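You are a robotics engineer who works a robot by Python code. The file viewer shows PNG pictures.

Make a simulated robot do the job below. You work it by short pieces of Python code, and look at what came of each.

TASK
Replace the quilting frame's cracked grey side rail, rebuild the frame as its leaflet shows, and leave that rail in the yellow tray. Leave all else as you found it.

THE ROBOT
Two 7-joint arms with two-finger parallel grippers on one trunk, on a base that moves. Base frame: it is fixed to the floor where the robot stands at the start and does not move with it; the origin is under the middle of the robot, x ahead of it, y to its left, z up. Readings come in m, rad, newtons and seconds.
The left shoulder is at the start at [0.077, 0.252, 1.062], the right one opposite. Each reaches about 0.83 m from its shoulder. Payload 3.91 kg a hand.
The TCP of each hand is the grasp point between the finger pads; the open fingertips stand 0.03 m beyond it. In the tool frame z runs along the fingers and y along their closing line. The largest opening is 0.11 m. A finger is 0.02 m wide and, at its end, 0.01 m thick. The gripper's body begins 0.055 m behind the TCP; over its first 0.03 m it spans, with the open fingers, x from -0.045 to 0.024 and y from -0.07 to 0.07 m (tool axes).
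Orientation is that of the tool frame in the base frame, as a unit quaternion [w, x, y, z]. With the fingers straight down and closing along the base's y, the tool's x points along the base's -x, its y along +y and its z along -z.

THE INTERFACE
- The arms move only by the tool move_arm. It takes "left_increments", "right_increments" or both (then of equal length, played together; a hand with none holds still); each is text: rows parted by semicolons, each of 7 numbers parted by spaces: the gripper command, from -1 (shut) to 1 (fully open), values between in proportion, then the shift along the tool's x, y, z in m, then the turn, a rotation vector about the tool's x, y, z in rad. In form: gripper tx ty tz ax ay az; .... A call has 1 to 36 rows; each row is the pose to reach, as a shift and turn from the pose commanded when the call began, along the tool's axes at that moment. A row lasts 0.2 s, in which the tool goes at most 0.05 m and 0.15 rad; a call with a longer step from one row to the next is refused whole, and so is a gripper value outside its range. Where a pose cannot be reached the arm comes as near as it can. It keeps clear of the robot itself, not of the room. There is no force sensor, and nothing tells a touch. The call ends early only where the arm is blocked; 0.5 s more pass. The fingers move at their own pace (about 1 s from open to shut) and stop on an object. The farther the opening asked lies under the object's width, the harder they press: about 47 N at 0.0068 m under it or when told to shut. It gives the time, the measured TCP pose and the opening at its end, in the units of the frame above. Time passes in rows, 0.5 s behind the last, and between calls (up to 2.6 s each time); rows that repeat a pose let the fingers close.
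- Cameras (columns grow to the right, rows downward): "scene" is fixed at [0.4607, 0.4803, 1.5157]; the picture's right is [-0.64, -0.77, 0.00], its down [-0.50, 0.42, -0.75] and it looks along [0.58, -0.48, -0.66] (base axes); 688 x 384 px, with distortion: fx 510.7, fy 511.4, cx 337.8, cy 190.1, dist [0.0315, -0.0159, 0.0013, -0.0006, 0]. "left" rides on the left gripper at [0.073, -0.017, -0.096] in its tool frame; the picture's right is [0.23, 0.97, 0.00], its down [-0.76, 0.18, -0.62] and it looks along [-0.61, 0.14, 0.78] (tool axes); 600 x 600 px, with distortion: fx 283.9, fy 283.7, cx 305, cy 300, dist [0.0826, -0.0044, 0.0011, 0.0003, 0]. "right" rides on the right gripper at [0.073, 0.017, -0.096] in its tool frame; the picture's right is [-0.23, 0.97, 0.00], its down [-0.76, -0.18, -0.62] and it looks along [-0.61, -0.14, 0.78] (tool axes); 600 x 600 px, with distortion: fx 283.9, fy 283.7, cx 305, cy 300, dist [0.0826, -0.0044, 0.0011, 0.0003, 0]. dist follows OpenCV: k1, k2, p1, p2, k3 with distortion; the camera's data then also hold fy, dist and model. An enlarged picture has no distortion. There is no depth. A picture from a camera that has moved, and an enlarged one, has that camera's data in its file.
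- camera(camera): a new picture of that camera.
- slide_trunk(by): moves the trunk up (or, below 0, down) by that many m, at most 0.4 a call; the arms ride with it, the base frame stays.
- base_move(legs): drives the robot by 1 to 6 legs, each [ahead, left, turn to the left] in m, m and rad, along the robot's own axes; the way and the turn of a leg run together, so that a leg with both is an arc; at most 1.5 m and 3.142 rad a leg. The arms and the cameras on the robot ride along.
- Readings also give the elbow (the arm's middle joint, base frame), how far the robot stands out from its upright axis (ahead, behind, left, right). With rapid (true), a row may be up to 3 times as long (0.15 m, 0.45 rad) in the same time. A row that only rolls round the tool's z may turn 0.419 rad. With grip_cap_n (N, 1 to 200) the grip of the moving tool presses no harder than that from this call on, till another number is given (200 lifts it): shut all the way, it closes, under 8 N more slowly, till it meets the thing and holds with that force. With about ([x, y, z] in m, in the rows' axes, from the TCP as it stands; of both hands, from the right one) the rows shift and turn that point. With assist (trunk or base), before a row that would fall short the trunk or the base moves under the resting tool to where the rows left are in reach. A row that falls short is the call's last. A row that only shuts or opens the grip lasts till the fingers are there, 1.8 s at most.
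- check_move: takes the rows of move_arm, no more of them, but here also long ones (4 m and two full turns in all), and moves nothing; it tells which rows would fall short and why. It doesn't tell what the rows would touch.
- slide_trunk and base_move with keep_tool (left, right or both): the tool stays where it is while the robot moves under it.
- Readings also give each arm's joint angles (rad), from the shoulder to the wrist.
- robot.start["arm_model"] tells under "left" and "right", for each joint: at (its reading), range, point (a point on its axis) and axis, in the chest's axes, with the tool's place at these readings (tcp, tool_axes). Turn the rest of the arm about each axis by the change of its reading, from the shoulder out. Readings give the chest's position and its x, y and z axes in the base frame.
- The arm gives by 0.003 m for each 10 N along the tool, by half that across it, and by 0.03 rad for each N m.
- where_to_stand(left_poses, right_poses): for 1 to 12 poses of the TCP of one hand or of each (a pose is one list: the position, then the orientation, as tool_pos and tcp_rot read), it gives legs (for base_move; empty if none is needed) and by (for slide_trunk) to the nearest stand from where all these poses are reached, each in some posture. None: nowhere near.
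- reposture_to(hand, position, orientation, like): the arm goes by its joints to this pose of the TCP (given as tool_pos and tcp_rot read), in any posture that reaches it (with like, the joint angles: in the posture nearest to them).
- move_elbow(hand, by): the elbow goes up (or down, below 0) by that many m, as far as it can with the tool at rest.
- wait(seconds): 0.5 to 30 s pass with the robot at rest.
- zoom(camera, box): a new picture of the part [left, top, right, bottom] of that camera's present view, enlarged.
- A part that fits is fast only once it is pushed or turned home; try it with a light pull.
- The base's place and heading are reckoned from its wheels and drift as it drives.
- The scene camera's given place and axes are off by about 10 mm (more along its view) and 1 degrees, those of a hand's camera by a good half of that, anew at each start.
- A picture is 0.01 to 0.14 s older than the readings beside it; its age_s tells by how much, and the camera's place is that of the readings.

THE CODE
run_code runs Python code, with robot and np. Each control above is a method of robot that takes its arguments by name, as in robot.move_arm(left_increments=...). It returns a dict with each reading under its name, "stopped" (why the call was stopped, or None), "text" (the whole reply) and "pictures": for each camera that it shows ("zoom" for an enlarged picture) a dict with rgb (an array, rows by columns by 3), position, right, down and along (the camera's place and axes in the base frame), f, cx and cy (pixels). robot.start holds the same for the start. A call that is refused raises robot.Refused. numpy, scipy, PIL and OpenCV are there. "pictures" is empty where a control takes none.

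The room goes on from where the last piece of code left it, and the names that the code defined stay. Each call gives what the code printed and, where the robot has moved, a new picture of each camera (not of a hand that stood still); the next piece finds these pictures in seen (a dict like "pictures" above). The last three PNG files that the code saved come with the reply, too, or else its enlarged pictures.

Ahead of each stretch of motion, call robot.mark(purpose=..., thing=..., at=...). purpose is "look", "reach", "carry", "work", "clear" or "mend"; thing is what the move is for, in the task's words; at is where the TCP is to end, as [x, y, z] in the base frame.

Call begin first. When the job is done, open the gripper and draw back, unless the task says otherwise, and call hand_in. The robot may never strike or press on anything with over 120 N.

Request:
begin()

```text
The code runs in /workdir/runs/start0.
t: 0.0
left_tool_pos: [0.4552, 0.1805, 1.038]
left_tcp_rot: [-0.001, 0.0, 1.0, -0.001]
left_width: 0.1101
left_joint angles: [2.19, 0.67, -1.119, 1.909, 1.792, -2.011, 1.3]
left_elbow: [0.3523, 0.4395, 1.091]
right_tool_pos: [0.4883, -0.1657, 1.1044]
right_tcp_rot: [0.0, 0.0, 1.0, 0.0]
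right_width: 0.1099
right_joint angles: [2.424, 0.574, -1.257, 1.646, -1.264, 2.011, -1.962]
right_elbow: [0.3552, -0.4081, 1.1571]
trunk travel left (down, up): [-0.325, 0.189]
robot x, y, heading: [-0.0019, 0.0007, -0.003]
stands out: [0.536, 0.311, 0.512, 0.484]
chest position: [0.0607, -0.0003, 1.0724]
chest axes: [[0.8457, 0.0, -0.5337], [0.0, 1.0, 0.0], [0.5337, 0.0, 0.8457]]
at 0 s; pictures: scene, right, left
```

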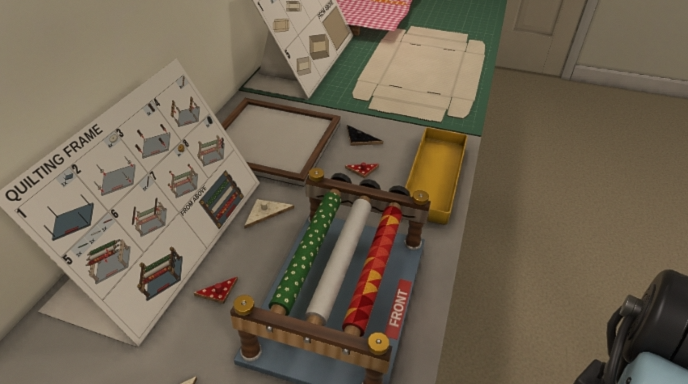

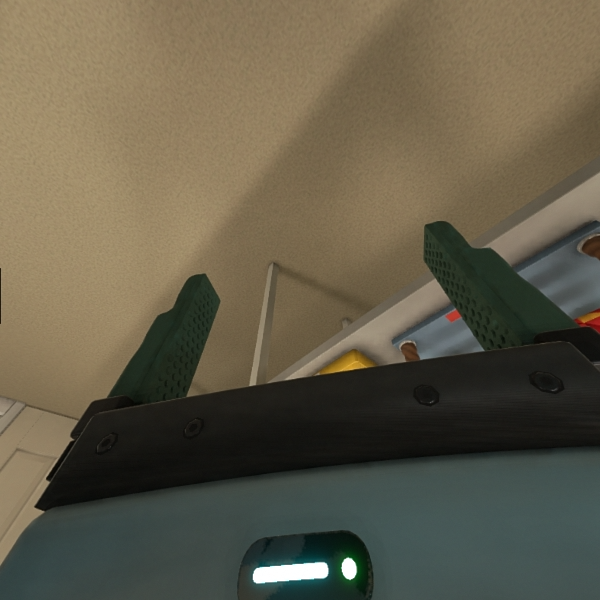

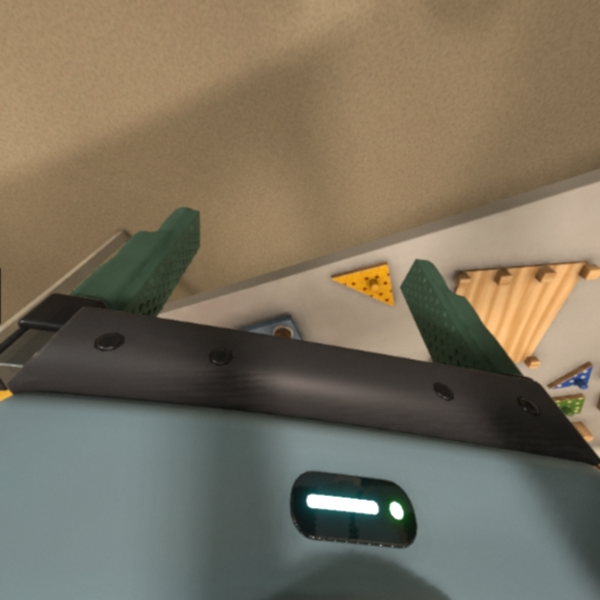

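```python
from PIL import Image
import numpy as np
print(robot.start.keys())
def save(p,name):
    Image.fromarray(np.asarray(p['rgb']).astype(np.uint8)).save(name)
r=robot.zoom(camera='scene',box=[0,50,270,350]); z1=r['pictures']['zoom']; save(z1,'a.png'); print(z1['rgb'].shape,{k:v for k,v in z1.items() if k!='rgb'})
r=robot.zoom(camera='scene',box=[220,150,450,384]); z2=r['pictures']['zoom']; save(z2,'b.png')
print(r['text'])
print({k:v for k,v in robot.start['pictures']['scene'].items() if k!='rgb'})
print(robot.start['arm_model'])
```

```text
dict_keys(['stopped', 'text', 't', 'left_tool_pos', 'left_tcp_rot', 'left_width', 'left_joint angles', 'left_elbow', 'right_tool_pos', 'right_tcp_rot', 'right_width', 'right_joint angles', 'right_elbow', 'trunk travel left (down, up)', 'robot x, y, heading', 'stands out', 'chest position', 'chest axes', 'pictures', 'arm_model'])
(382, 688, 3) {'position': array([0.4607, 0.4803, 1.5157]), 'right': array([-0.6428, -0.7661,  0.    ]), 'down': array([-0.5033,  0.4223, -0.7539]), 'along': array([ 0.5775, -0.4846, -0.657 ]), 'f': 653.8, 'cx': 445.3, 'cy': 178.7, 'age_s': 0.02}
1.64 times; it has an f, cx and cy of its own
{'position': array([0.4607, 0.4803, 1.5157]), 'right': array([-0.6428, -0.7661,  0.    ]), 'down': array([-0.5033,  0.4223, -0.7539]), 'along': array([ 0.5775, -0.4846, -0.657 ]), 'f': 510.7, 'cx': 337.8, 'cy': 190.1, 'fy': 511.4, 'dist': array([ 0.0315, -0.0159,  0.0013, -0.0006,  0.    ]), 'model': 'radial', 'age_s': 0.02}
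{'left': {'at': [2.19091, 0.67056, -1.11945, 1.91009, 1.7928, -2.0101, 1.29992], 'range': [[-1.15192, 2.96706], [-0.40143, 2.56563], [-2.56563, 2.56563], [0.03491, 2.51327], [-2.86234, 2.86234], [-2.00713, 2.00713], [-3.00197, 3.00197]], 'point': [[0.02, 0.182, 0.0], [0.02, 0.252, 0.0], [0.0837, 0.314, 0.0455], [0.2383, 0.4376, 0.1719], [0.2561, 0.3625, 0.2397], [0.2515, 0.1804, 0.342], [0.2808, 0.1803, 0.2955]], 'axis': [[0.0, -1.0, 0.0], [-0.5811, 0.0, 0.8138], [-0.6376, -0.6214, -0.4553], [0.7435, -0.3418, -0.5748], [0.0222, 0.8716, -0.4896], [-0.8157, -0.2674, -0.513], [-0.5326, 0.0011, 0.8464]], 'slides': [False, False, False, False, False, False, False], 'tcp': [0.3527, 0.1802, 0.1812], 'tool_axes': [[-0.8464, 0.0002, -0.5326], [0.0008, 1.0, -0.0008], [0.5326, -0.0011, -0.8464]]}, 'right': {'at': [2.42409, 0.57439, -1.25594, 1.64619, -1.26414, 2.00992, -1.96158], 'range': [[-1.15192, 2.96706], [-0.40143, 2.56563], [-2.56563, 2.56563], [0.03491, 2.51327], [-2.86234, 2.86234], [-2.00713, 2.00713], [-3.00197, 3.00197]], 'point': [[0.02, -0.182, 0.0], [0.02, -0.252, 0.0], [0.0751, -0.3063, 0.0632], [0.2069, -0.4089, 0.2283], [0.23, -0.3411, 0.302], [0.2435, -0.1663, 0.4155], [0.2728, -0.1662, 0.369]], 'axis': [[0.0, -1.0, 0.0], [0.7535, 0.0, -0.6575], [0.5519, -0.5434, 0.6325], [-0.8271, -0.2599, 0.4984], [0.0646, 0.8369, 0.5436], [-0.782, 0.3808, -0.4935], [0.5337, 0.0001, -0.8457]], 'slides': [False, False, False, False, False, False, False], 'tcp': [0.3449, -0.1662, 0.2549], 'tool_axes': [[-0.8457, -0.0001, -0.5337], [-0.0001, 1.0, 0.0], [0.5337, 0.0001, -0.8457]]}}
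at 0 s; pictures: a.png, b.png
```

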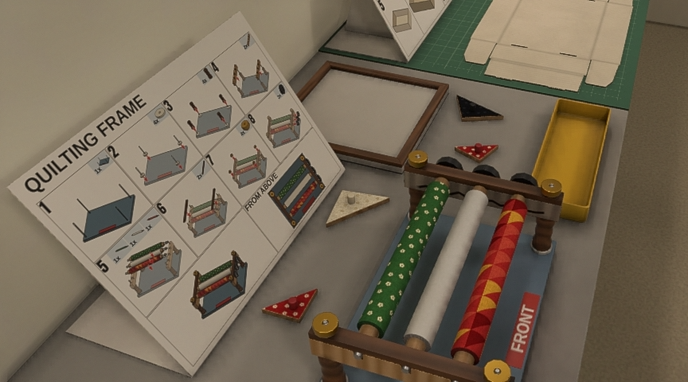

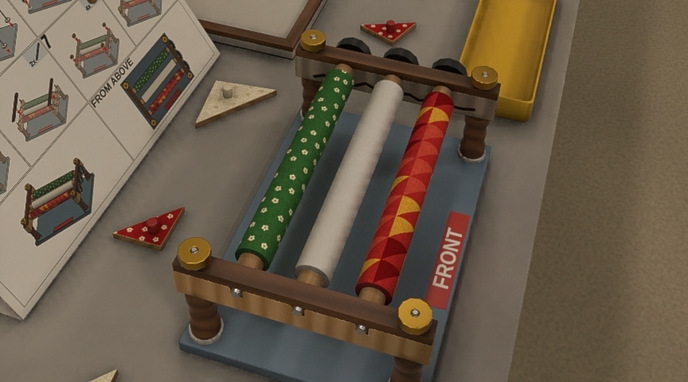

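```python
def zm(cam,box,name):
    r=robot.zoom(camera=cam,box=box); z=r['pictures']['zoom']; save(z,name); print(r['text']); return z
zm('scene',[15,165,135,260],'a.png')
zm('scene',[95,105,215,190],'b.png')
zm('scene',[120,160,250,245],'c.png')
```

```text
4.05 times; it has an f, cx and cy of its own
4.51 times; it has an f, cx and cy of its own
4.51 times; it has an f, cx and cy of its own
at 0 s; pictures: a.png, b.png, c.png
```

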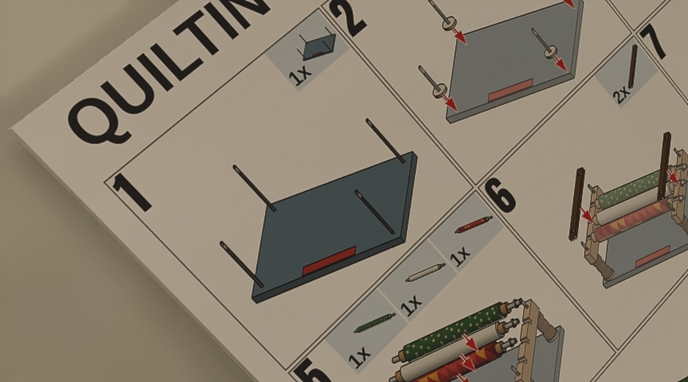

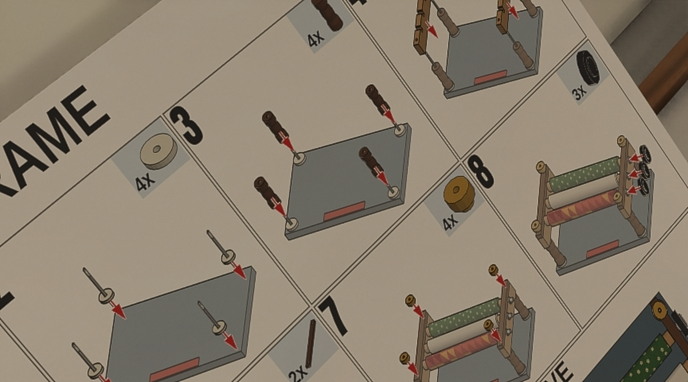

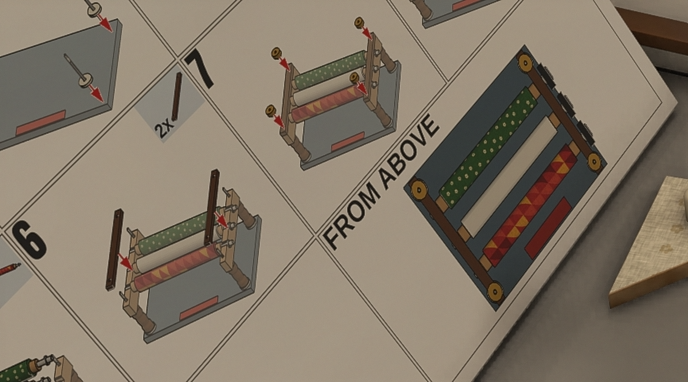

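```python
import cv2
S=robot.start['pictures']['scene']
def K(p): return np.array([[p['f'],0,p['cx']],[0,p.get('fy',p['f']),p['cy']],[0,0,1.]])
def ray(p,uv):
    uv=np.array(uv,float).reshape(-1,1,2)
    d=p.get('dist',None)
    n=cv2.undistortPointsIter(uv,K(p),None if d is None else np.array(d,float),None,None,(3,50,1e-9)).reshape(-1,2)
    R=np.array([p['right'],p['down'],p['along']])
    v=np.c_[n,np.ones(len(n))]@R
    return v/np.linalg.norm(v,axis=1)[:,None]
def proj(p,X):
    X=np.array(X,float).reshape(-1,3)
    R=np.array([p['right'],p['down'],p['along']])
    c=(X-p['position'])@R.T
    d=p.get('dist',None)
    uv,_=cv2.projectPoints(c.reshape(-1,1,3),np.zeros(3),np.zeros(3),K(p),None if d is None else np.array(d,float))
    return uv.reshape(-1,2)
def onz(p,uv,z):
    v=ray(p,uv); t=(z-p['position'][2])/v[:,2]
    return np.array(p['position'])+v*t[:,None]
def normc(p,uv):
    R=np.array([p['right'],p['down'],p['along']]); v=ray(p,uv)@R.T; return v[:,:2]/v[:,2:]
W,H=1900,1350
src=normc(S,[(1,207),(177,59),(260,187),(138,346)]).astype(np.float32)
Hm=cv2.getPerspectiveTransform(np.float32([[0,0],[W,0],[W,H],[0,H]]),src)
acc=np.zeros((H,W,3));wt=np.zeros((H,W))
for x0 in range(0,250,80):
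  for y0 in range(55,340,48):
    z=robot.zoom(camera='scene',box=[x0,y0,x0+112,min(y0+62,384)])['pictures']['zoom']
    M=K(z)@Hm
    im=cv2.warpPerspective(z['rgb'].astype(np.float32),M,(W,H),flags=cv2.INTER_CUBIC|cv2.WARP_INVERSE_MAP)
    m=np.zeros(z['rgb'].shape[:2],np.float32);m[4:-4,4:-4]=1
    m=cv2.warpPerspective(m,M,(W,H),flags=cv2.INTER_NEAREST|cv2.WARP_INVERSE_MAP)
    acc+=im*m[...,None];wt+=m
leaf=np.clip(acc/np.maximum(wt,1e-6)[...,None]*1.4,0,255).astype(np.uint8)
Image.fromarray(leaf).save('a.png')
```

```text
at 0 s; pictures: a.png
```

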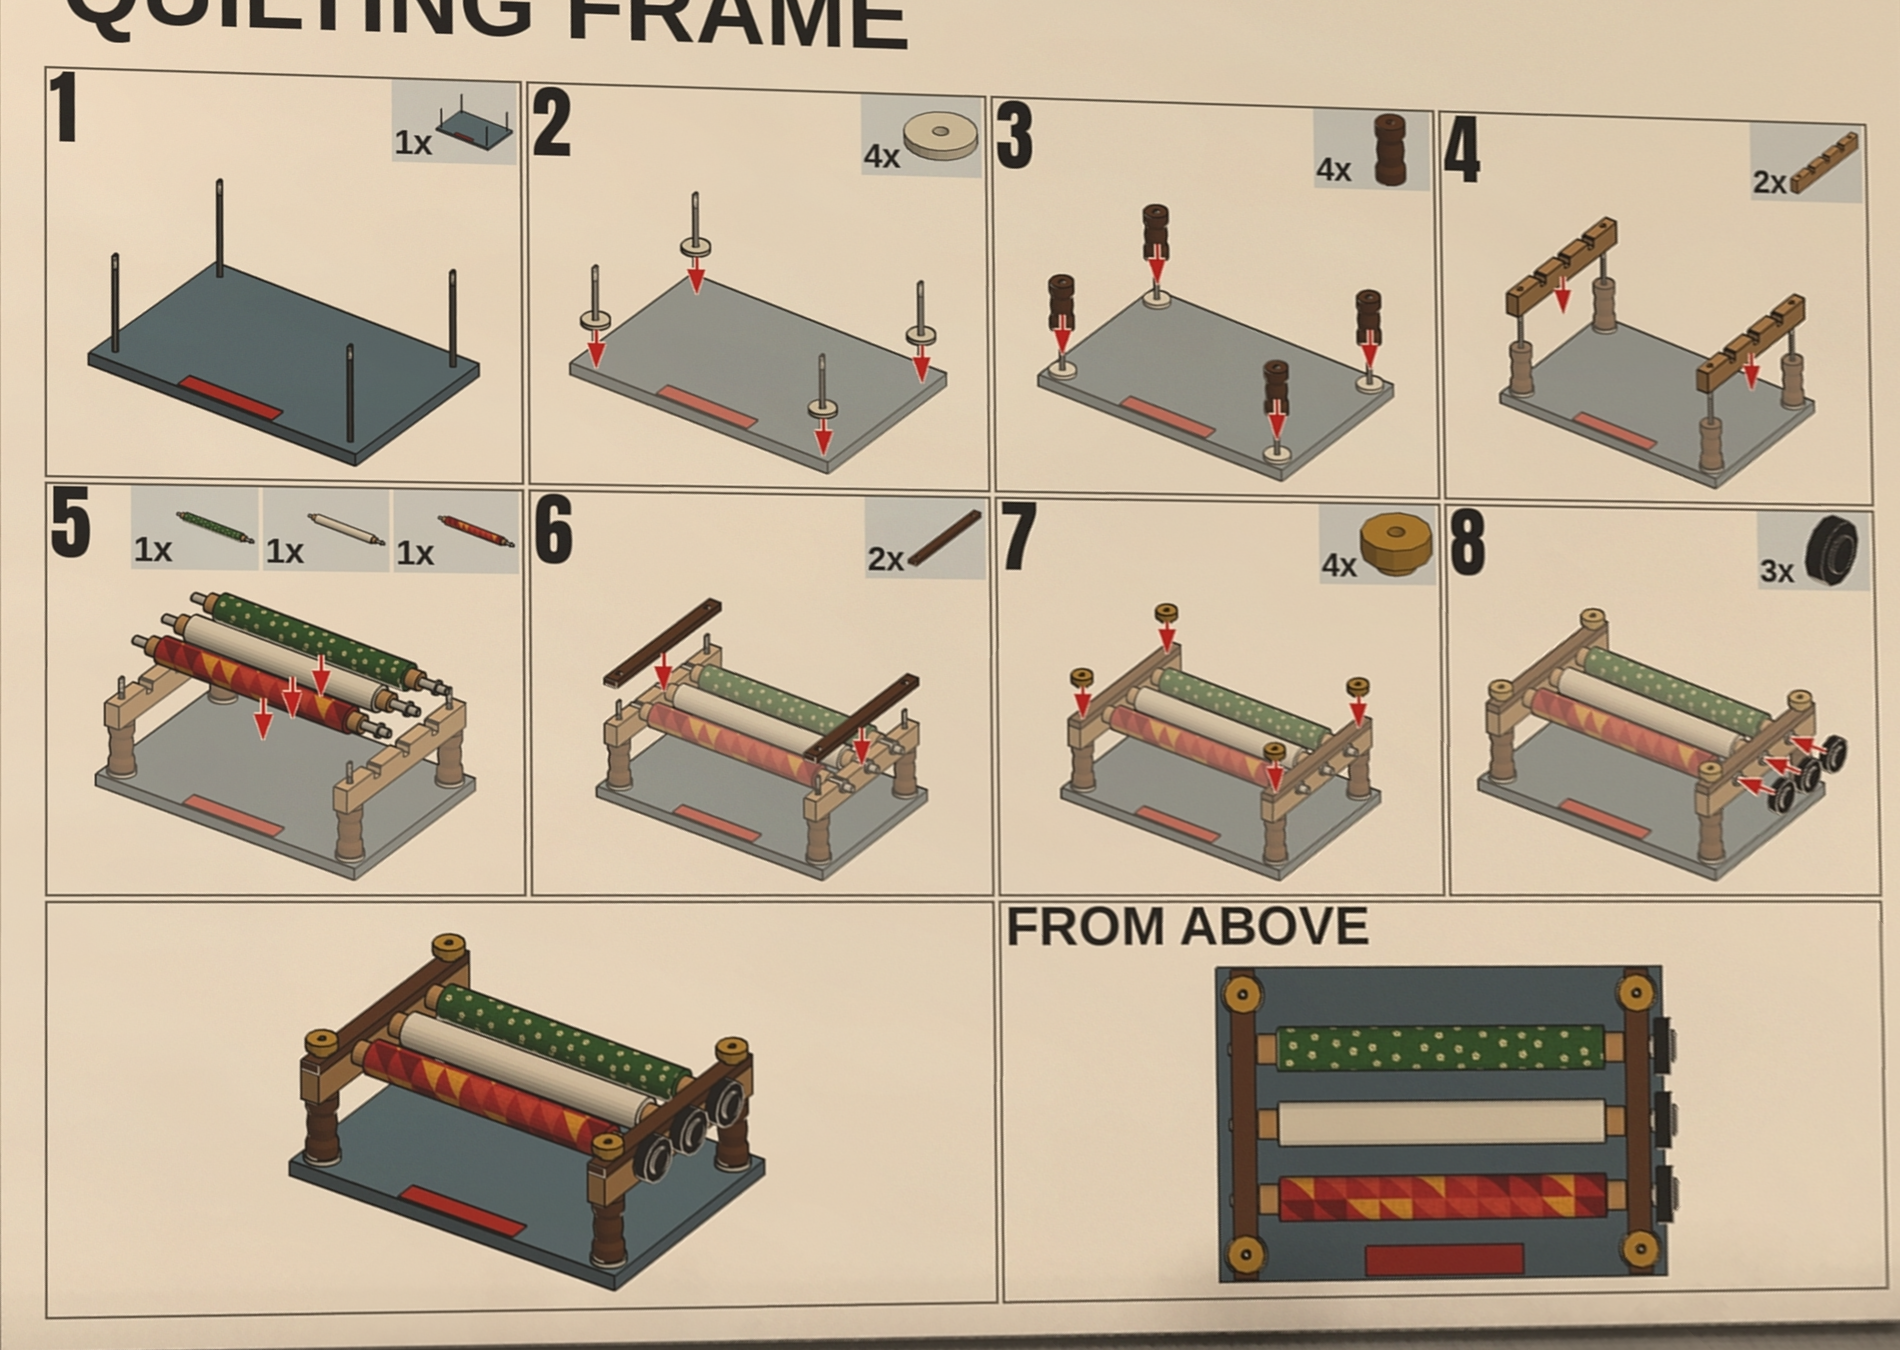

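```python
zm('scene',[295,160,440,240],'a.png')
zm('scene',[225,285,405,384],'b.png')
zm('left',[380,200,600,480],'c.png')
```

```text
4.75 times; it has an f, cx and cy of its own
3.83 times; it has an f, cx and cy of its own
2.20 times; it has an f, cx and cy of its own
at 0 s; pictures: a.png, b.png, c.png
```

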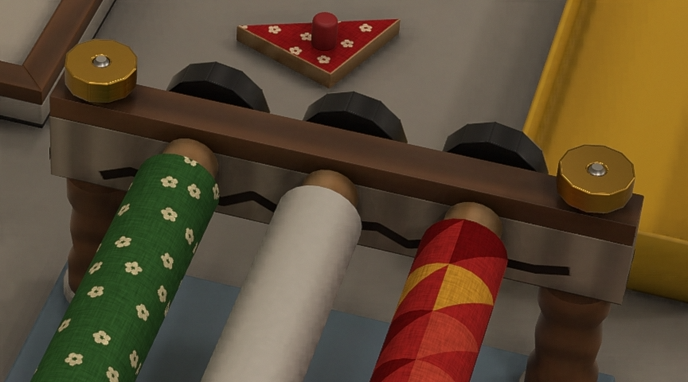

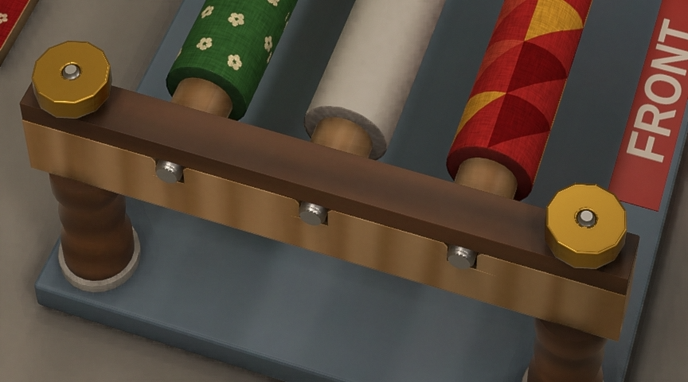

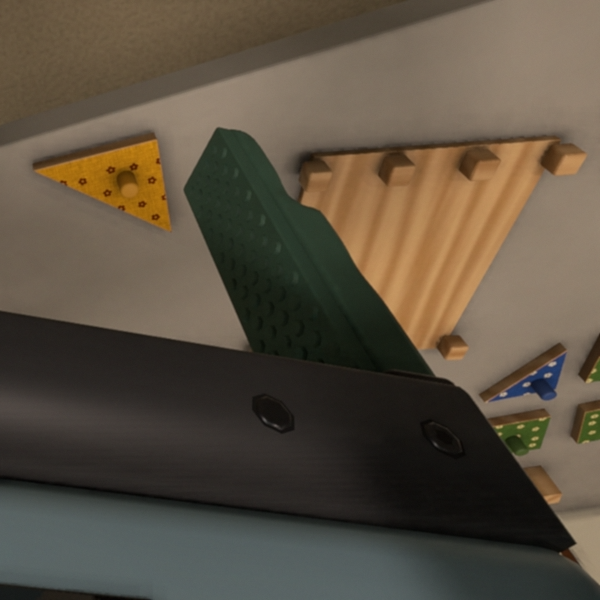

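```python
zr=zm('right',[300,200,600,400],'a.png')
zl=zm('left',[210,270,330,390],'b.png')
zl2=zm('left',[480,320,600,480],'c.png')
```

```text
2.15 times; it has an f, cx and cy of its own
5.03 times; it has an f, cx and cy of its own
3.95 times; it has an f, cx and cy of its own
at 0 s; pictures: a.png, b.png, c.png
```

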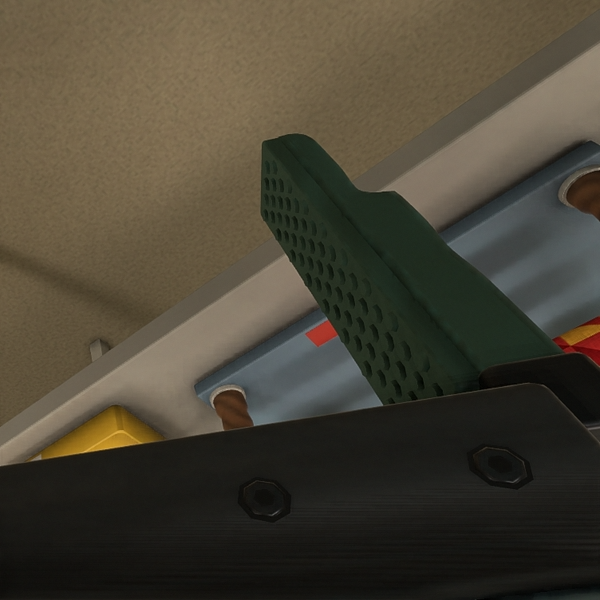

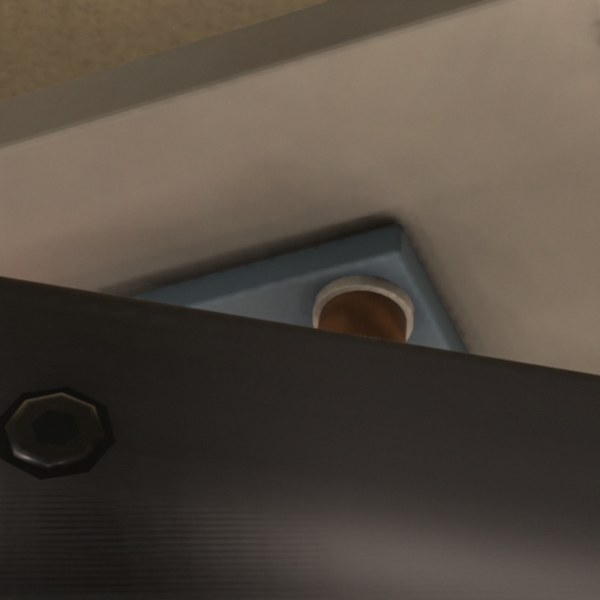

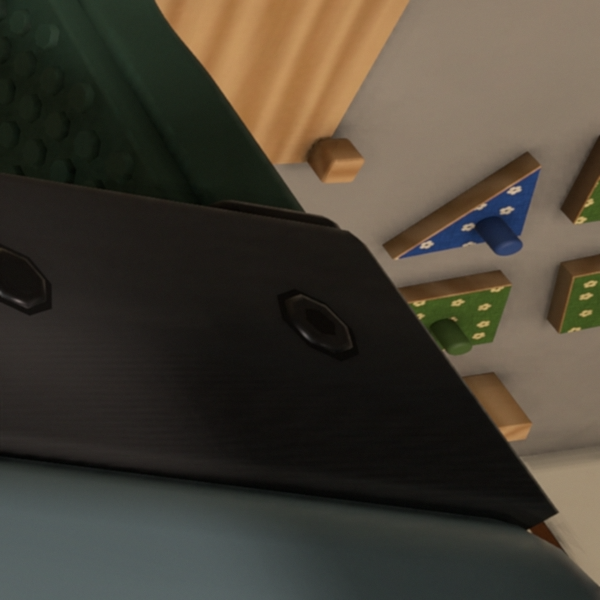

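```python
def tri(obs):
    A=np.zeros((3,3));b=np.zeros(3);L=[]
    for p,uv in obs:
        v=ray(p,uv)[0];o=np.array(p['position']);M=np.eye(3)-np.outer(v,v);A+=M;b+=M@o;L.append((M,o))
    X=np.linalg.solve(A,b)
    return X,[round(float(np.linalg.norm(M@(X-o))),4) for M,o in L]
np.set_printoptions(precision=4,suppress=True)
print('near-left corner top',tri([(zr,(599,153)),(zl,(400,250))]))
print('near-right corner top',tri([(zr,(195,395)),(z2,(491,146))]))
print('near-right washer',tri([(zr,(229,399)),(z2,(471,152))]))
L0=robot.start['pictures']['left'];R0=robot.start['pictures']['right']
for z in (0.72,0.74,0.76,0.78):
    print(z,onz(z2,[(491,146),(180,340),(471,152),(206,330)],z))
```

```text
near-left corner top (array([0.6882, 0.2112, 0.7998]), [0.0027, 0.0027])
near-right corner top (array([ 0.8681, -0.0765,  0.8092]), [0.0002, 0.0002])
near-right washer (array([ 0.8728, -0.0472,  0.8157]), [0.0005, 0.0005])
0.72 [[ 0.9192 -0.1465  0.72  ]
 [ 0.9381  0.3103  0.72  ]
 [ 0.9286 -0.1189  0.72  ]
 [ 0.9305  0.2831  0.72  ]]
0.74 [[ 0.9077 -0.1307  0.74  ]
 [ 0.9261  0.3146  0.74  ]
 [ 0.9168 -0.1038  0.74  ]
 [ 0.9187  0.288   0.74  ]]
0.76 [[ 0.8962 -0.115   0.76  ]
 [ 0.9141  0.3189  0.76  ]
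 [ 0.9051 -0.0887  0.76  ]
 [ 0.9069  0.293   0.76  ]]
0.78 [[ 0.8847 -0.0992  0.78  ]
 [ 0.9021  0.3232  0.78  ]
 [ 0.8933 -0.0737  0.78  ]
 [ 0.8951  0.2979  0.78  ]]
at 0 s; pictures: none, as the robot has not moved
```

```python
def ortho(p,z,xr,yr,res=0.002,frame=None):
    # rows: +x up ; cols: +y left
    xs=np.arange(xr[1],xr[0],-res); ys=np.arange(yr[1],yr[0],-res)
    X,Y=np.meshgrid(xs,ys,indexing='ij')
    P=np.c_[X.ravel(),Y.ravel(),np.full(X.size,z)]
    if frame is not None: P=frame(P)
    R=np.array([p['right'],p['down'],p['along']]);c=(P-p['position'])@R.T
    n=c[:,:2]/np.maximum(c[:,2:],1e-6)
    d=p.get('dist',None)
    x,y=n[:,0],n[:,1];r2=x*x+y*y
    bad=(c[:,2]<=0.01)|(r2>3.5)
    if d is not None:
        k=1+d[0]*r2+d[1]*r2**2
        x,y=x*k+2*d[2]*x*y+d[3]*(r2+2*x*x),y*k+d[2]*(r2+2*y*y)+2*d[3]*x*y
    u=x*p['f']+p['cx'];v=y*p.get('fy',p['f'])+p['cy'];u[bad]=-10
    im=cv2.remap(np.asarray(p['rgb']),u.reshape(X.shape).astype(np.float32),v.reshape(X.shape).astype(np.float32),cv2.INTER_CUBIC)
    return im
def grid(im,xr,yr,res,step=0.1):
    im=im.copy()
    for x in np.arange(np.ceil(xr[0]/step)*step,xr[1],step):
        r=int(round((xr[1]-x)/res)); cv2.line(im,(0,r),(im.shape[1],r),(0,255,255),1) ; cv2.putText(im,'%.2f'%x,(2,r-2),0,0.4,(255,255,255),1)
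    for y in np.arange(np.ceil(yr[0]/step)*step,yr[1],step):
        c=int(round((yr[1]-y)/res)); cv2.line(im,(c,0),(c,im.shape[0]),(0,255,255),1); cv2.putText(im,'%.2f'%y,(c+2,12),0,0.4,(255,255,255),1)
    return im
xr=(0.2,1.6);yr=(-0.7,1.2)
a=ortho(S,0.79,xr,yr);b=ortho(L0,0.79,xr,yr);c=ortho(R0,0.79,xr,yr)
m=a.sum(2)>0
o=np.where(m[...,None],a,b)
Image.fromarray(grid(o,xr,yr,0.002)).save('a.png')
Image.fromarray(grid(b,xr,yr,0.002)).save('b.png')
```

```text
at 0 s; pictures: a.png, b.png
```

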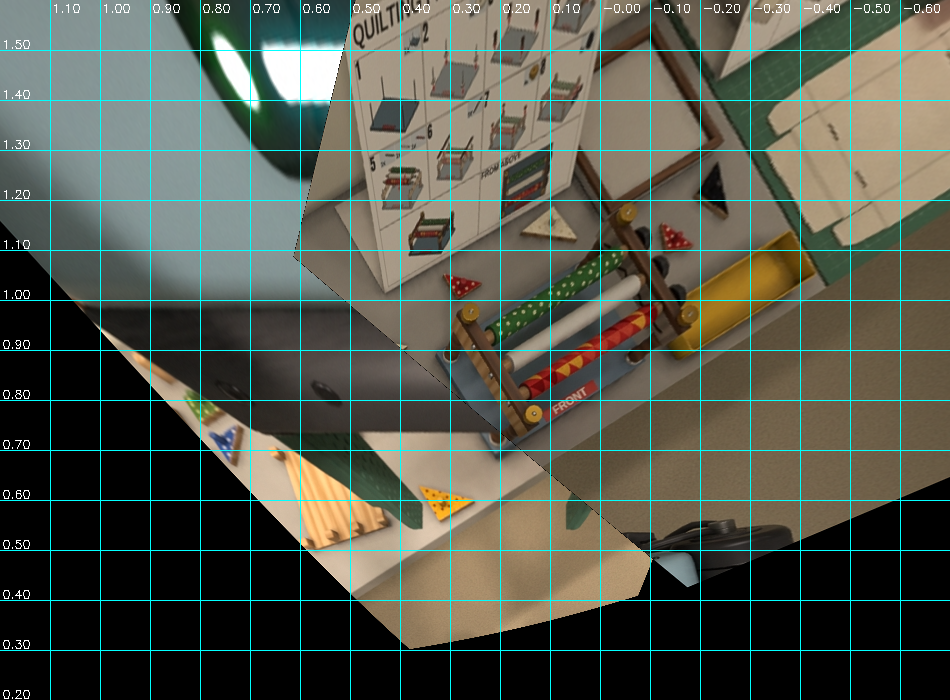

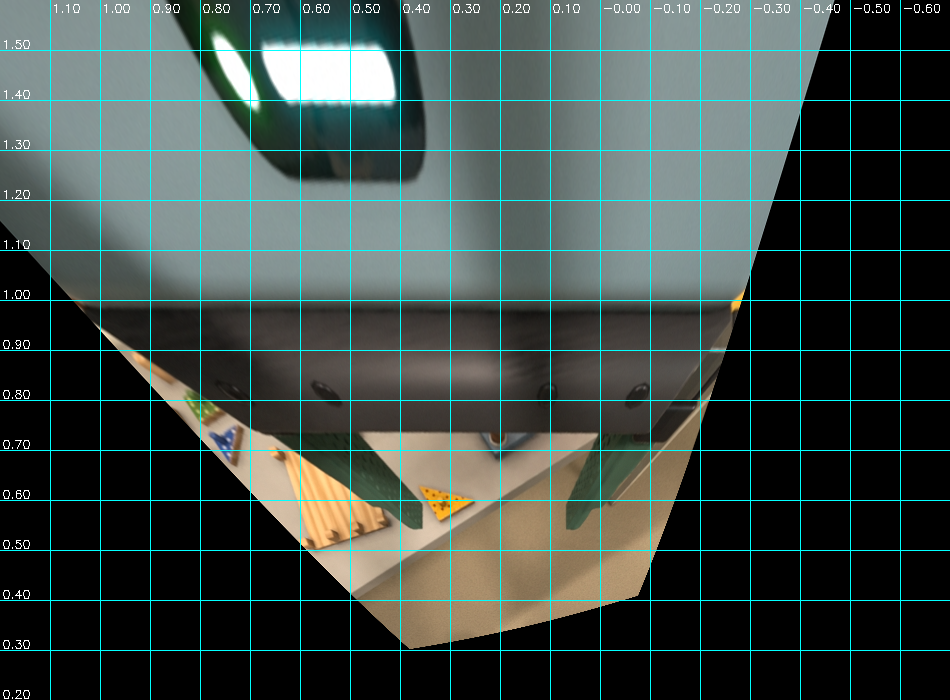

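```python
from scipy.spatial.transform import Rotation as Rot
from scipy.optimize import least_squares
print('table legs',onz(R0,[(272,265),(345,322)],0),onz(L0,[(125,232)],0))
print('edge',onz(S,[(437,384),(480,138)],0.79),onz(L0,[(600,180),(170,310)],0.79))
for z in (0.90,0.92,0.94):
    P=onz(z2,[(193,249),(415,313),(484,74),(313,38)],z);print(z,P,[np.linalg.norm(P[i]-P[(i+1)%4]).round(4) for i in range(4)])
AM=robot.start['arm_model']
def fk_chest(side,q):
    m=AM[side];R=np.eye(3);t=np.zeros(3);pts=[]
    for a,p,q0,qi in zip(m['axis'],m['point'],m['at'],q):
        a=np.array(a);a=a/np.linalg.norm(a);p=np.array(p)
        pts.append(R@p+t)
        Ri=Rot.from_rotvec(a*(qi-q0)).as_matrix()
        t=t+R@(p-Ri@p);R=R@Ri
    return R@np.array(m['tcp'])+t, R@np.array(m['tool_axes']).T, np.array(pts)
st=robot.start
C=np.array(st['chest axes']).T;c0=np.array(st['chest position'])
for s in ('left','right'):
    p,R,pts=fk_chest(s,st[s+'_joint angles']);print(C@p+c0,C@R,pts@C.T+c0)
```

```text
table legs [[ 1.0955 -0.4712  0.    ]
 [ 1.5567 -0.1765  0.    ]] [[ 1.0765 -0.4434  0.    ]]
edge [[ 0.6641  0.1151  0.79  ]
 [ 1.0236 -0.4458  0.79  ]] [[0.4128 0.4997 0.79  ]
 [0.7151 0.0254 0.79  ]]
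0.9 [[ 0.9003  0.2925  0.9   ]
 [ 0.7256  0.1855  0.9   ]
 [ 0.895  -0.0795  0.9   ]
 [ 1.0658  0.0262  0.9   ]] [np.float64(0.2049), np.float64(0.3145), np.float64(0.2008), np.float64(0.3136)]
0.92 [[ 0.886   0.2986  0.92  ]
 [ 0.717   0.195   0.92  ]
 [ 0.8809 -0.0614  0.92  ]
 [ 1.0461  0.0409  0.92  ]] [np.float64(0.1982), np.float64(0.3043), np.float64(0.1943), np.float64(0.3034)]
0.94 [[ 0.8717  0.3047  0.94  ]
 [ 0.7084  0.2046  0.94  ]
 [ 0.8668 -0.0432  0.94  ]
 [ 1.0265  0.0557  0.94  ]] [np.float64(0.1916), np.float64(0.2941), np.float64(0.1878), np.float64(0.2932)]
[0.4559 0.18   1.0372] [[-1.     -0.0006 -0.0019]
 [-0.0006  1.     -0.0007]
 [ 0.0019 -0.0007 -1.    ]] [[0.0776 0.1817 1.0617]
 [0.0776 0.2517 1.0617]
 [0.1558 0.3137 1.0661]
 [0.3541 0.4371 1.0904]
 [0.4054 0.3621 1.1382]
 [0.4563 0.1801 1.2272]
 [0.4562 0.18   1.1723]]
[ 0.4884 -0.1666  1.1036] [[-1.     -0.0005 -0.0012]
 [-0.0005  1.     -0.0017]
 [ 0.0012 -0.0018 -1.    ]] [[ 0.0776 -0.1823  1.0617]
 [ 0.0776 -0.2523  1.0617]
 [ 0.158  -0.3066  1.0858]
 [ 0.3576 -0.4091  1.155 ]
 [ 0.4165 -0.3412  1.2049]
 [ 0.4886 -0.1664  1.2935]
 [ 0.4885 -0.1664  1.2385]]
at 0 s; pictures: none, as the robot has not moved
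```

```python
TH=np.radians(32.3)
V=np.array([np.cos(TH),np.sin(TH),0]);U=np.array([-np.sin(TH),np.cos(TH),0]);Z=np.array([0,0,1.])
RT=np.c_[V,U,Z]   # table coords (v,u,z) -> base
def B(p): return np.array(p,float)@RT.T
def T(p): return np.array(p,float)@RT
goal=B([0.29,-0.36,0])
x0,y0,h0=st['robot x, y, heading']
d=goal[:2]-[x0,y0];turn=TH-h0
a=-(h0+turn/2);d=np.array([[np.cos(a),-np.sin(a)],[np.sin(a),np.cos(a)]])@d/np.sinc(turn/2/np.pi)
print(goal,d,turn)
robot.mark(purpose='reach',thing='quilting frame',at=list(B([0.745,-0.18,1.038])))
r=robot.base_move(legs=[[float(d[0]),float(d[1]),float(turn)]])
print(r['text']); last=r
```

```text
[ 0.4375 -0.1493  0.    ] [ 0.3859 -0.2693] 0.5667413483941683
t: 2.8
left_tool_pos: [0.7213, 0.2527, 1.038]
left_tcp_rot: [-0.002, -0.283, 0.959, 0.0]
left_width: 0.1101
left_joint angles: [2.19, 0.67, -1.119, 1.909, 1.792, -2.011, 1.3]
left_elbow: [0.492, 0.4142, 1.092]
right_tool_pos: [0.9358, -0.0194, 1.1036]
right_tcp_rot: [-0.001, -0.284, 0.959, 0.0]
right_width: 0.1099
right_joint angles: [2.424, 0.574, -1.257, 1.646, -1.264, 2.011, -1.962]
right_elbow: [0.9572, -0.2959, 1.1519]
trunk travel left (down, up): [-0.325, 0.189]
robot x, y, heading: [0.4363, -0.148, 0.58]
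stands out: [0.538, 0.31, 0.511, 0.484]
chest position: [0.4867, -0.1124, 1.072]
chest axes: [[0.7091, 0.4593, -0.535], [-0.5435, 0.8394, 0.0004], [0.4492, 0.2905, 0.8449]]
at 3 s; pictures: scene, right, left
```

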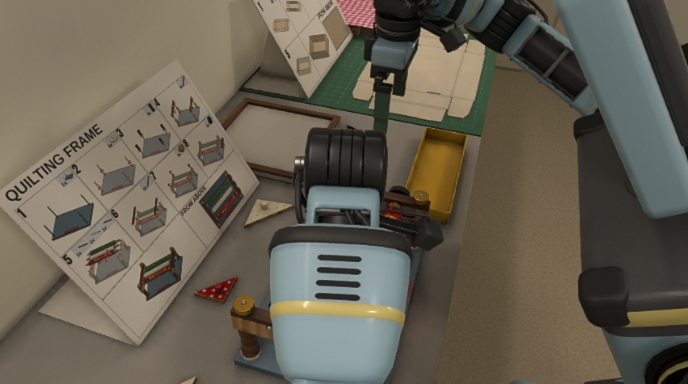

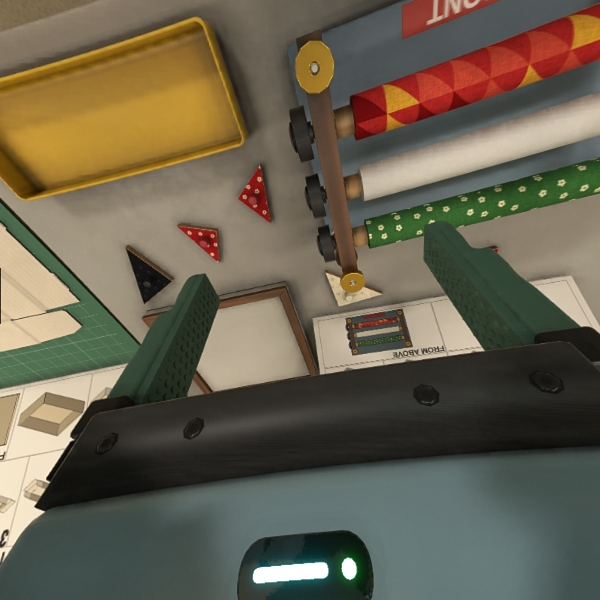

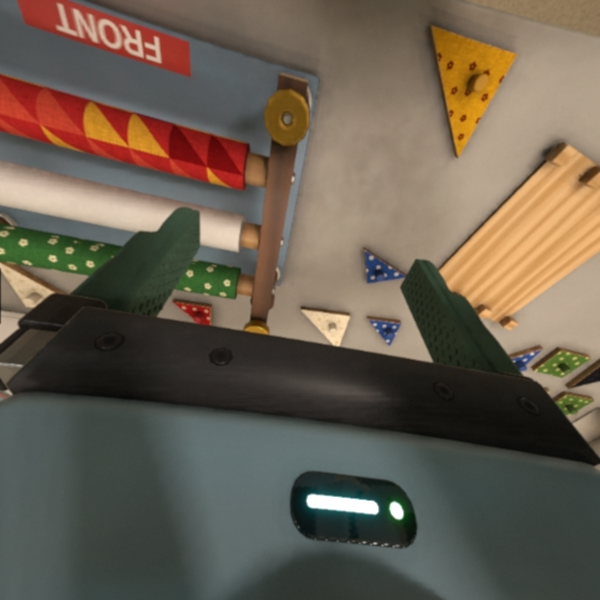

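```python
L1=seen['left'];R1=seen['right'];S1=seen['scene']
def orthoT(p,z,vr,ur,res=0.001,step=0.1):
    return grid(ortho(p,z,vr,ur,res,frame=B),vr,ur,res,step)
vr=(0.55,1.35);ur=(-0.5,0.8)
Image.fromarray(orthoT(L1,0.79,vr,ur)).save('a.png')
Image.fromarray(orthoT(R1,0.79,vr,(-1.1,-0.1))).save('b.png')
zm('left',[480,310,600,440],'c.png')
```

```text
4.82 times; it has an f, cx and cy of its own
at 3 s; pictures: a.png, b.png, c.png
```

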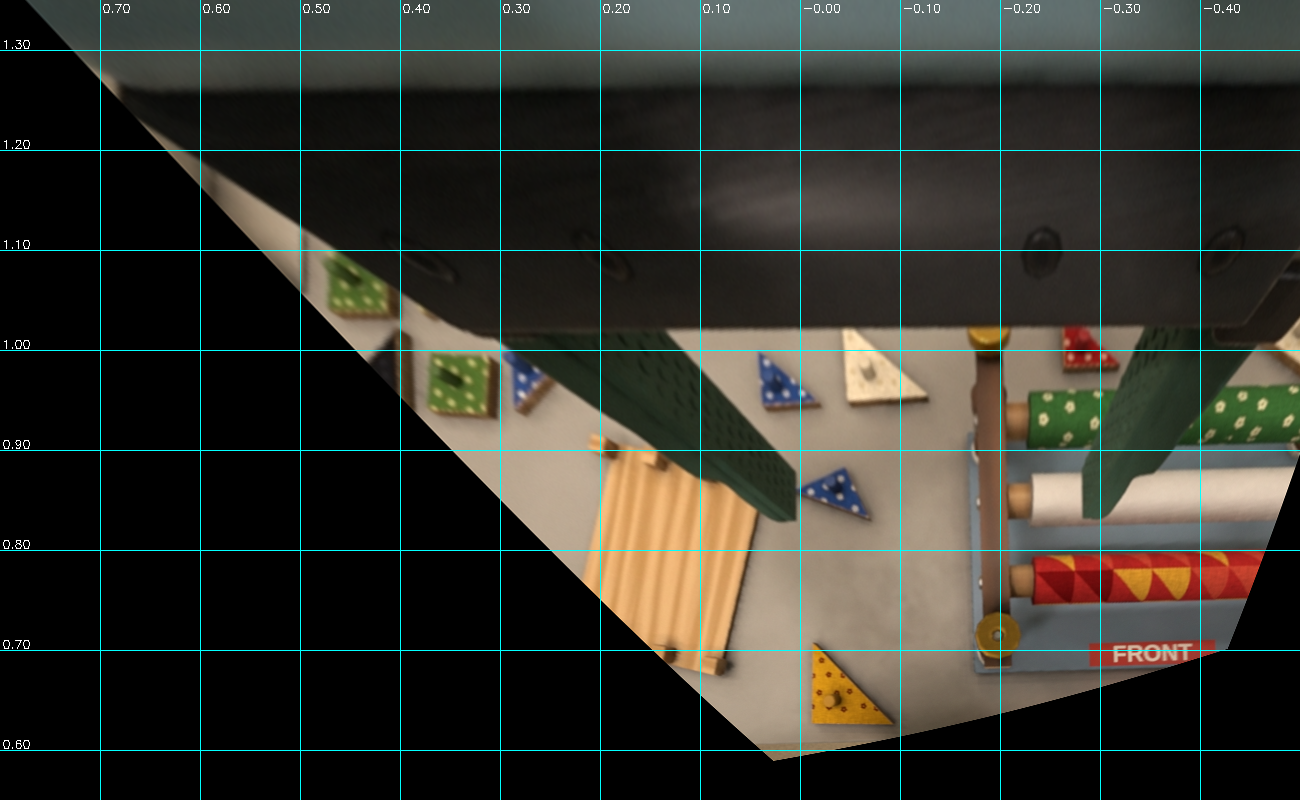

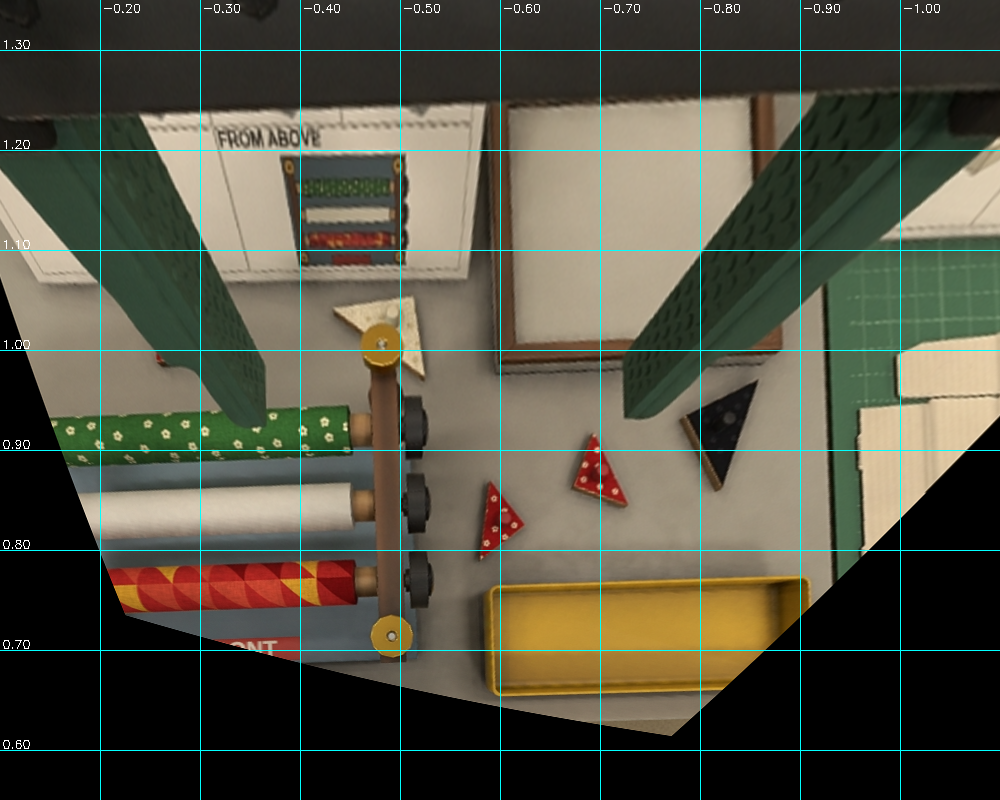

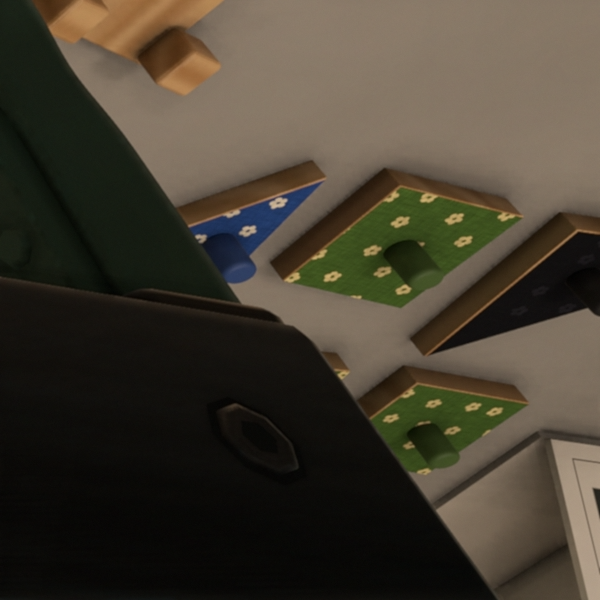

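```python
def Rq(q): return Rot.from_quat([q[1],q[2],q[3],q[0]]).as_matrix()
def pose(r,s): return np.array(r[s+'_tool_pos'],float),Rq(r[s+'_tcp_rot'])
print(last['left_tcp_rot'],last['left_tool_pos'])
for s,p,r in (('left',L1,last),('right',R1,last),('left',L0,st),('right',R0,st)):
    t,R=pose(r,s)
    print(s,(p['position']-t)@R,np.array([p['right'],p['down'],p['along']])@R)
ims=[]
for s,boxes in (('left',[[130,180,230,280],[380,240,480,340]]),('right',[[140,250,240,350],[400,200,500,300]])):
    t,R=pose(last,s);row=[]
    for b in boxes:
        z=robot.zoom(camera=s,box=b)['pictures']['zoom'];im=np.clip(z['rgb']*1.8,0,255).astype(np.uint8).copy()
        for y in (-0.055,0.055,-0.065,0.065):
            for x in (-0.01,0,0.01):
                for zz in (0.03,0.0):
                    uv=proj(z,t+R@[x,y,zz])[0]
                    cv2.circle(im,(int(uv[0]),int(uv[1])),3,(255,0,0) if abs(y)<0.06 else (0,0,255),-1)
        row.append(im)
    ims.append(np.hstack(row))
Image.fromarray(np.vstack(ims)).save('a.png')
```

```text
[-0.002, -0.283, 0.959, 0.0] [0.7213, 0.2527, 1.038]
left [ 0.0725 -0.0165 -0.0935] [[ 0.2289  0.9734  0.0017]
 [-0.7609  0.1799 -0.6234]
 [-0.6072  0.1414  0.7819]]
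right [ 0.0716  0.0172 -0.095 ] [[-0.2287  0.9735  0.0004]
 [-0.7611 -0.1784 -0.6237]
 [-0.607  -0.143   0.7817]]
left [ 0.0725 -0.0169 -0.0946] [[ 0.2271  0.9739 -0.0017]
 [-0.7613  0.1764 -0.624 ]
 [-0.6074  0.143   0.7815]]
right [ 0.0729  0.0169 -0.0949] [[-0.2273  0.9739 -0.0022]
 [-0.7613 -0.179  -0.6231]
 [-0.6073 -0.14    0.7821]]
at 3 s; pictures: a.png
```

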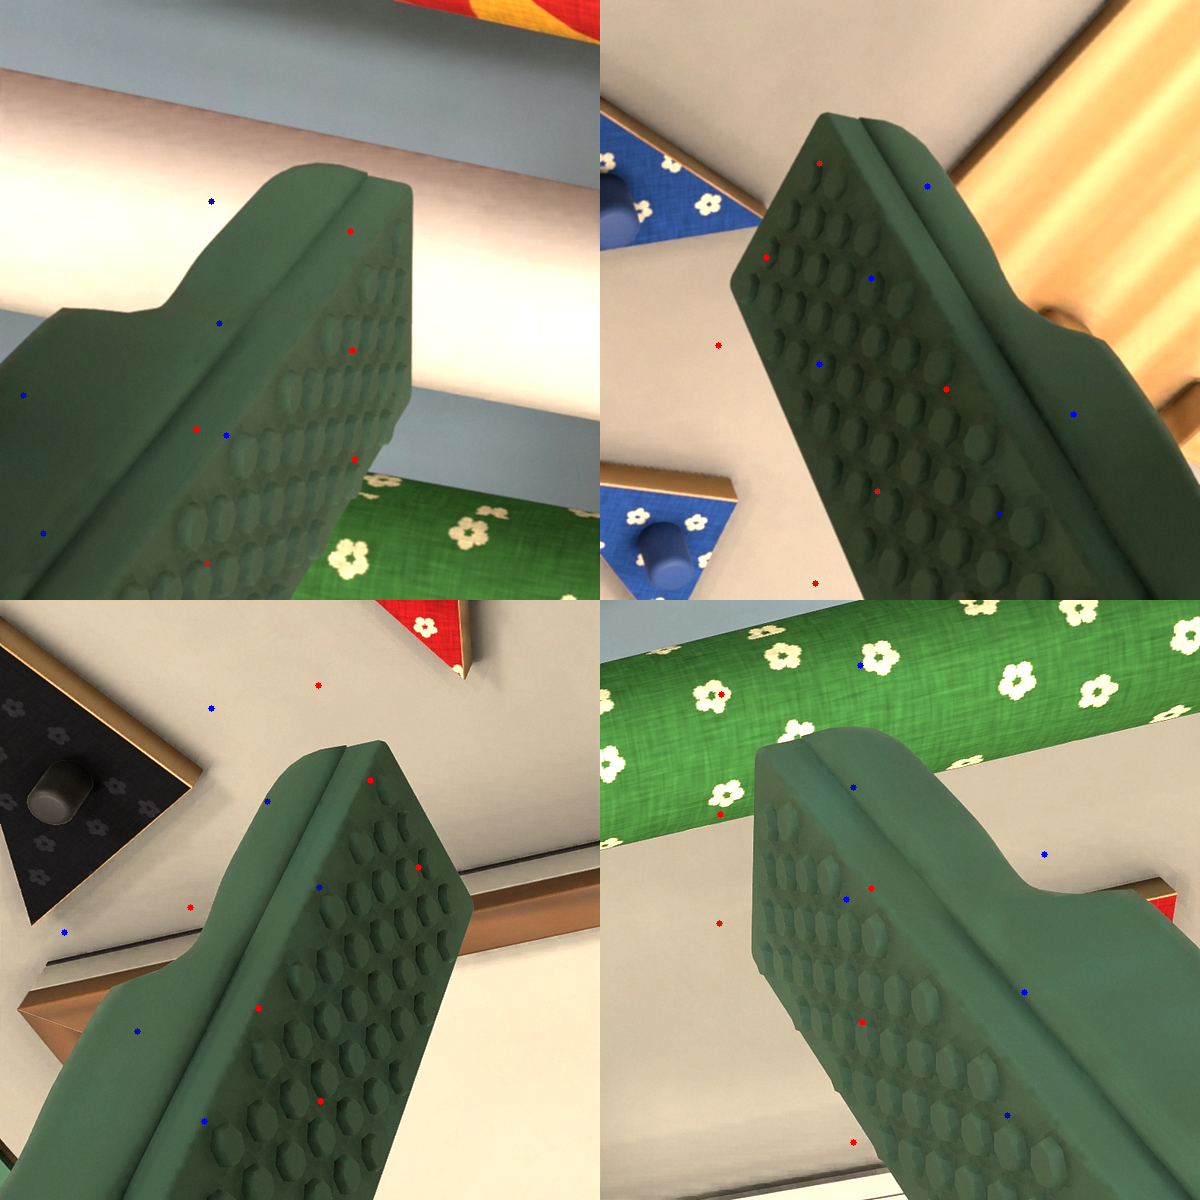

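```python
def ortho3(M):
    u,_,v=np.linalg.svd(M);return u@v
NOM={'left':(np.array([0.0727,-0.0168,-0.0950]),ortho3(np.array([[0.228,0.9737,0],[-0.761,0.1782,-0.6237],[-0.6073,0.1422,0.7817]]))),
     'right':(np.array([0.0727,0.0168,-0.0950]),ortho3(np.array([[-0.228,0.9737,0],[-0.761,-0.1782,-0.6237],[-0.6073,-0.1422,0.7817]])))}
tipz={}
for s,boxes in (('left',[[130,180,230,280],[380,240,480,340]]),('right',[[140,250,240,350],[400,200,500,300]])):
    tipz[s]=[robot.zoom(camera=s,box=b)['pictures']['zoom'] for b in boxes]
tipuv={'left':[[(412,183),(412,399)],[(225,111),(130,286)]],'right':[[(384,140),(474,306)],[(156,148),(151,364)]]}
TIPN={s:np.vstack([normc(tipz[s][i],tipuv[s][i]) for i in (0,1)]) for s in tipuv}
def mount(s,x):
    return NOM[s][0]+x[:3], Rot.from_rotvec(x[3:6]).as_matrix()@NOM[s][1]
def tipres(s,x,g):
    P=np.array([[0.0095+g[0],-0.055-g[1],0.03+g[2]],[-0.0095-g[0],-0.055-g[1],0.03+g[2]],[0.0095+g[0],0.055+g[1],0.03+g[2]],[-0.0095-g[0],0.055+g[1],0.03+g[2]]])
    t,R=mount(s,x);c=(P-t)@R.T
    return ((c[:,:2]/c[:,2:]-TIPN[s])*284/0.5).ravel()
def f(x):
    return np.r_[tipres('left',x[:6],x[12:]),tipres('right',x[6:12],x[12:]),x[:12]/np.tile([.004]*3+[.008]*3,2),x[12:]/0.001]
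o=least_squares(f,np.zeros(15));print(o.x,o.fun[:16])
CAL={'left':o.x[:6],'right':o.x[6:12]}
def toolfrom(p,s):
    Rc=ortho3(np.array([p['right'],p['down'],p['along']]))
    R=Rc.T@NOM[s][1]; return np.array(p['position'])-R@NOM[s][0],R
def fix(p,s,tp=None):
    t,R=toolfrom(p,s) if tp is None else tp
    m,Rm=mount(s,CAL[s]);q=dict(p);q['position']=t+R@m;A=Rm@R.T
    q['right'],q['down'],q['along']=A;return q
zl1=zm('left',[237,70,337,170],'a.png');zr1=zm('right',[265,20,365,120],'b.png');zr2=zm('right',[275,160,415,300],'c.png')
```

```text
[-0.0022 -0.0017 -0.0043  0.0018  0.0019  0.0036  0.0033 -0.0024  0.0009
 -0.0026  0.0033 -0.0079  0.0001 -0.0006  0.0002] [ 0.234  -0.0697 -0.3546  0.2759  0.1204  0.0825 -0.0571 -0.2385 -0.4165
 -0.6413  0.2874  0.2475 -0.2609  0.7486  0.38   -0.4554]
6.11 times; it has an f, cx and cy of its own
6.19 times; it has an f, cx and cy of its own
4.33 times; it has an f, cx and cy of its own
at 3 s; pictures: a.png, b.png, c.png
```

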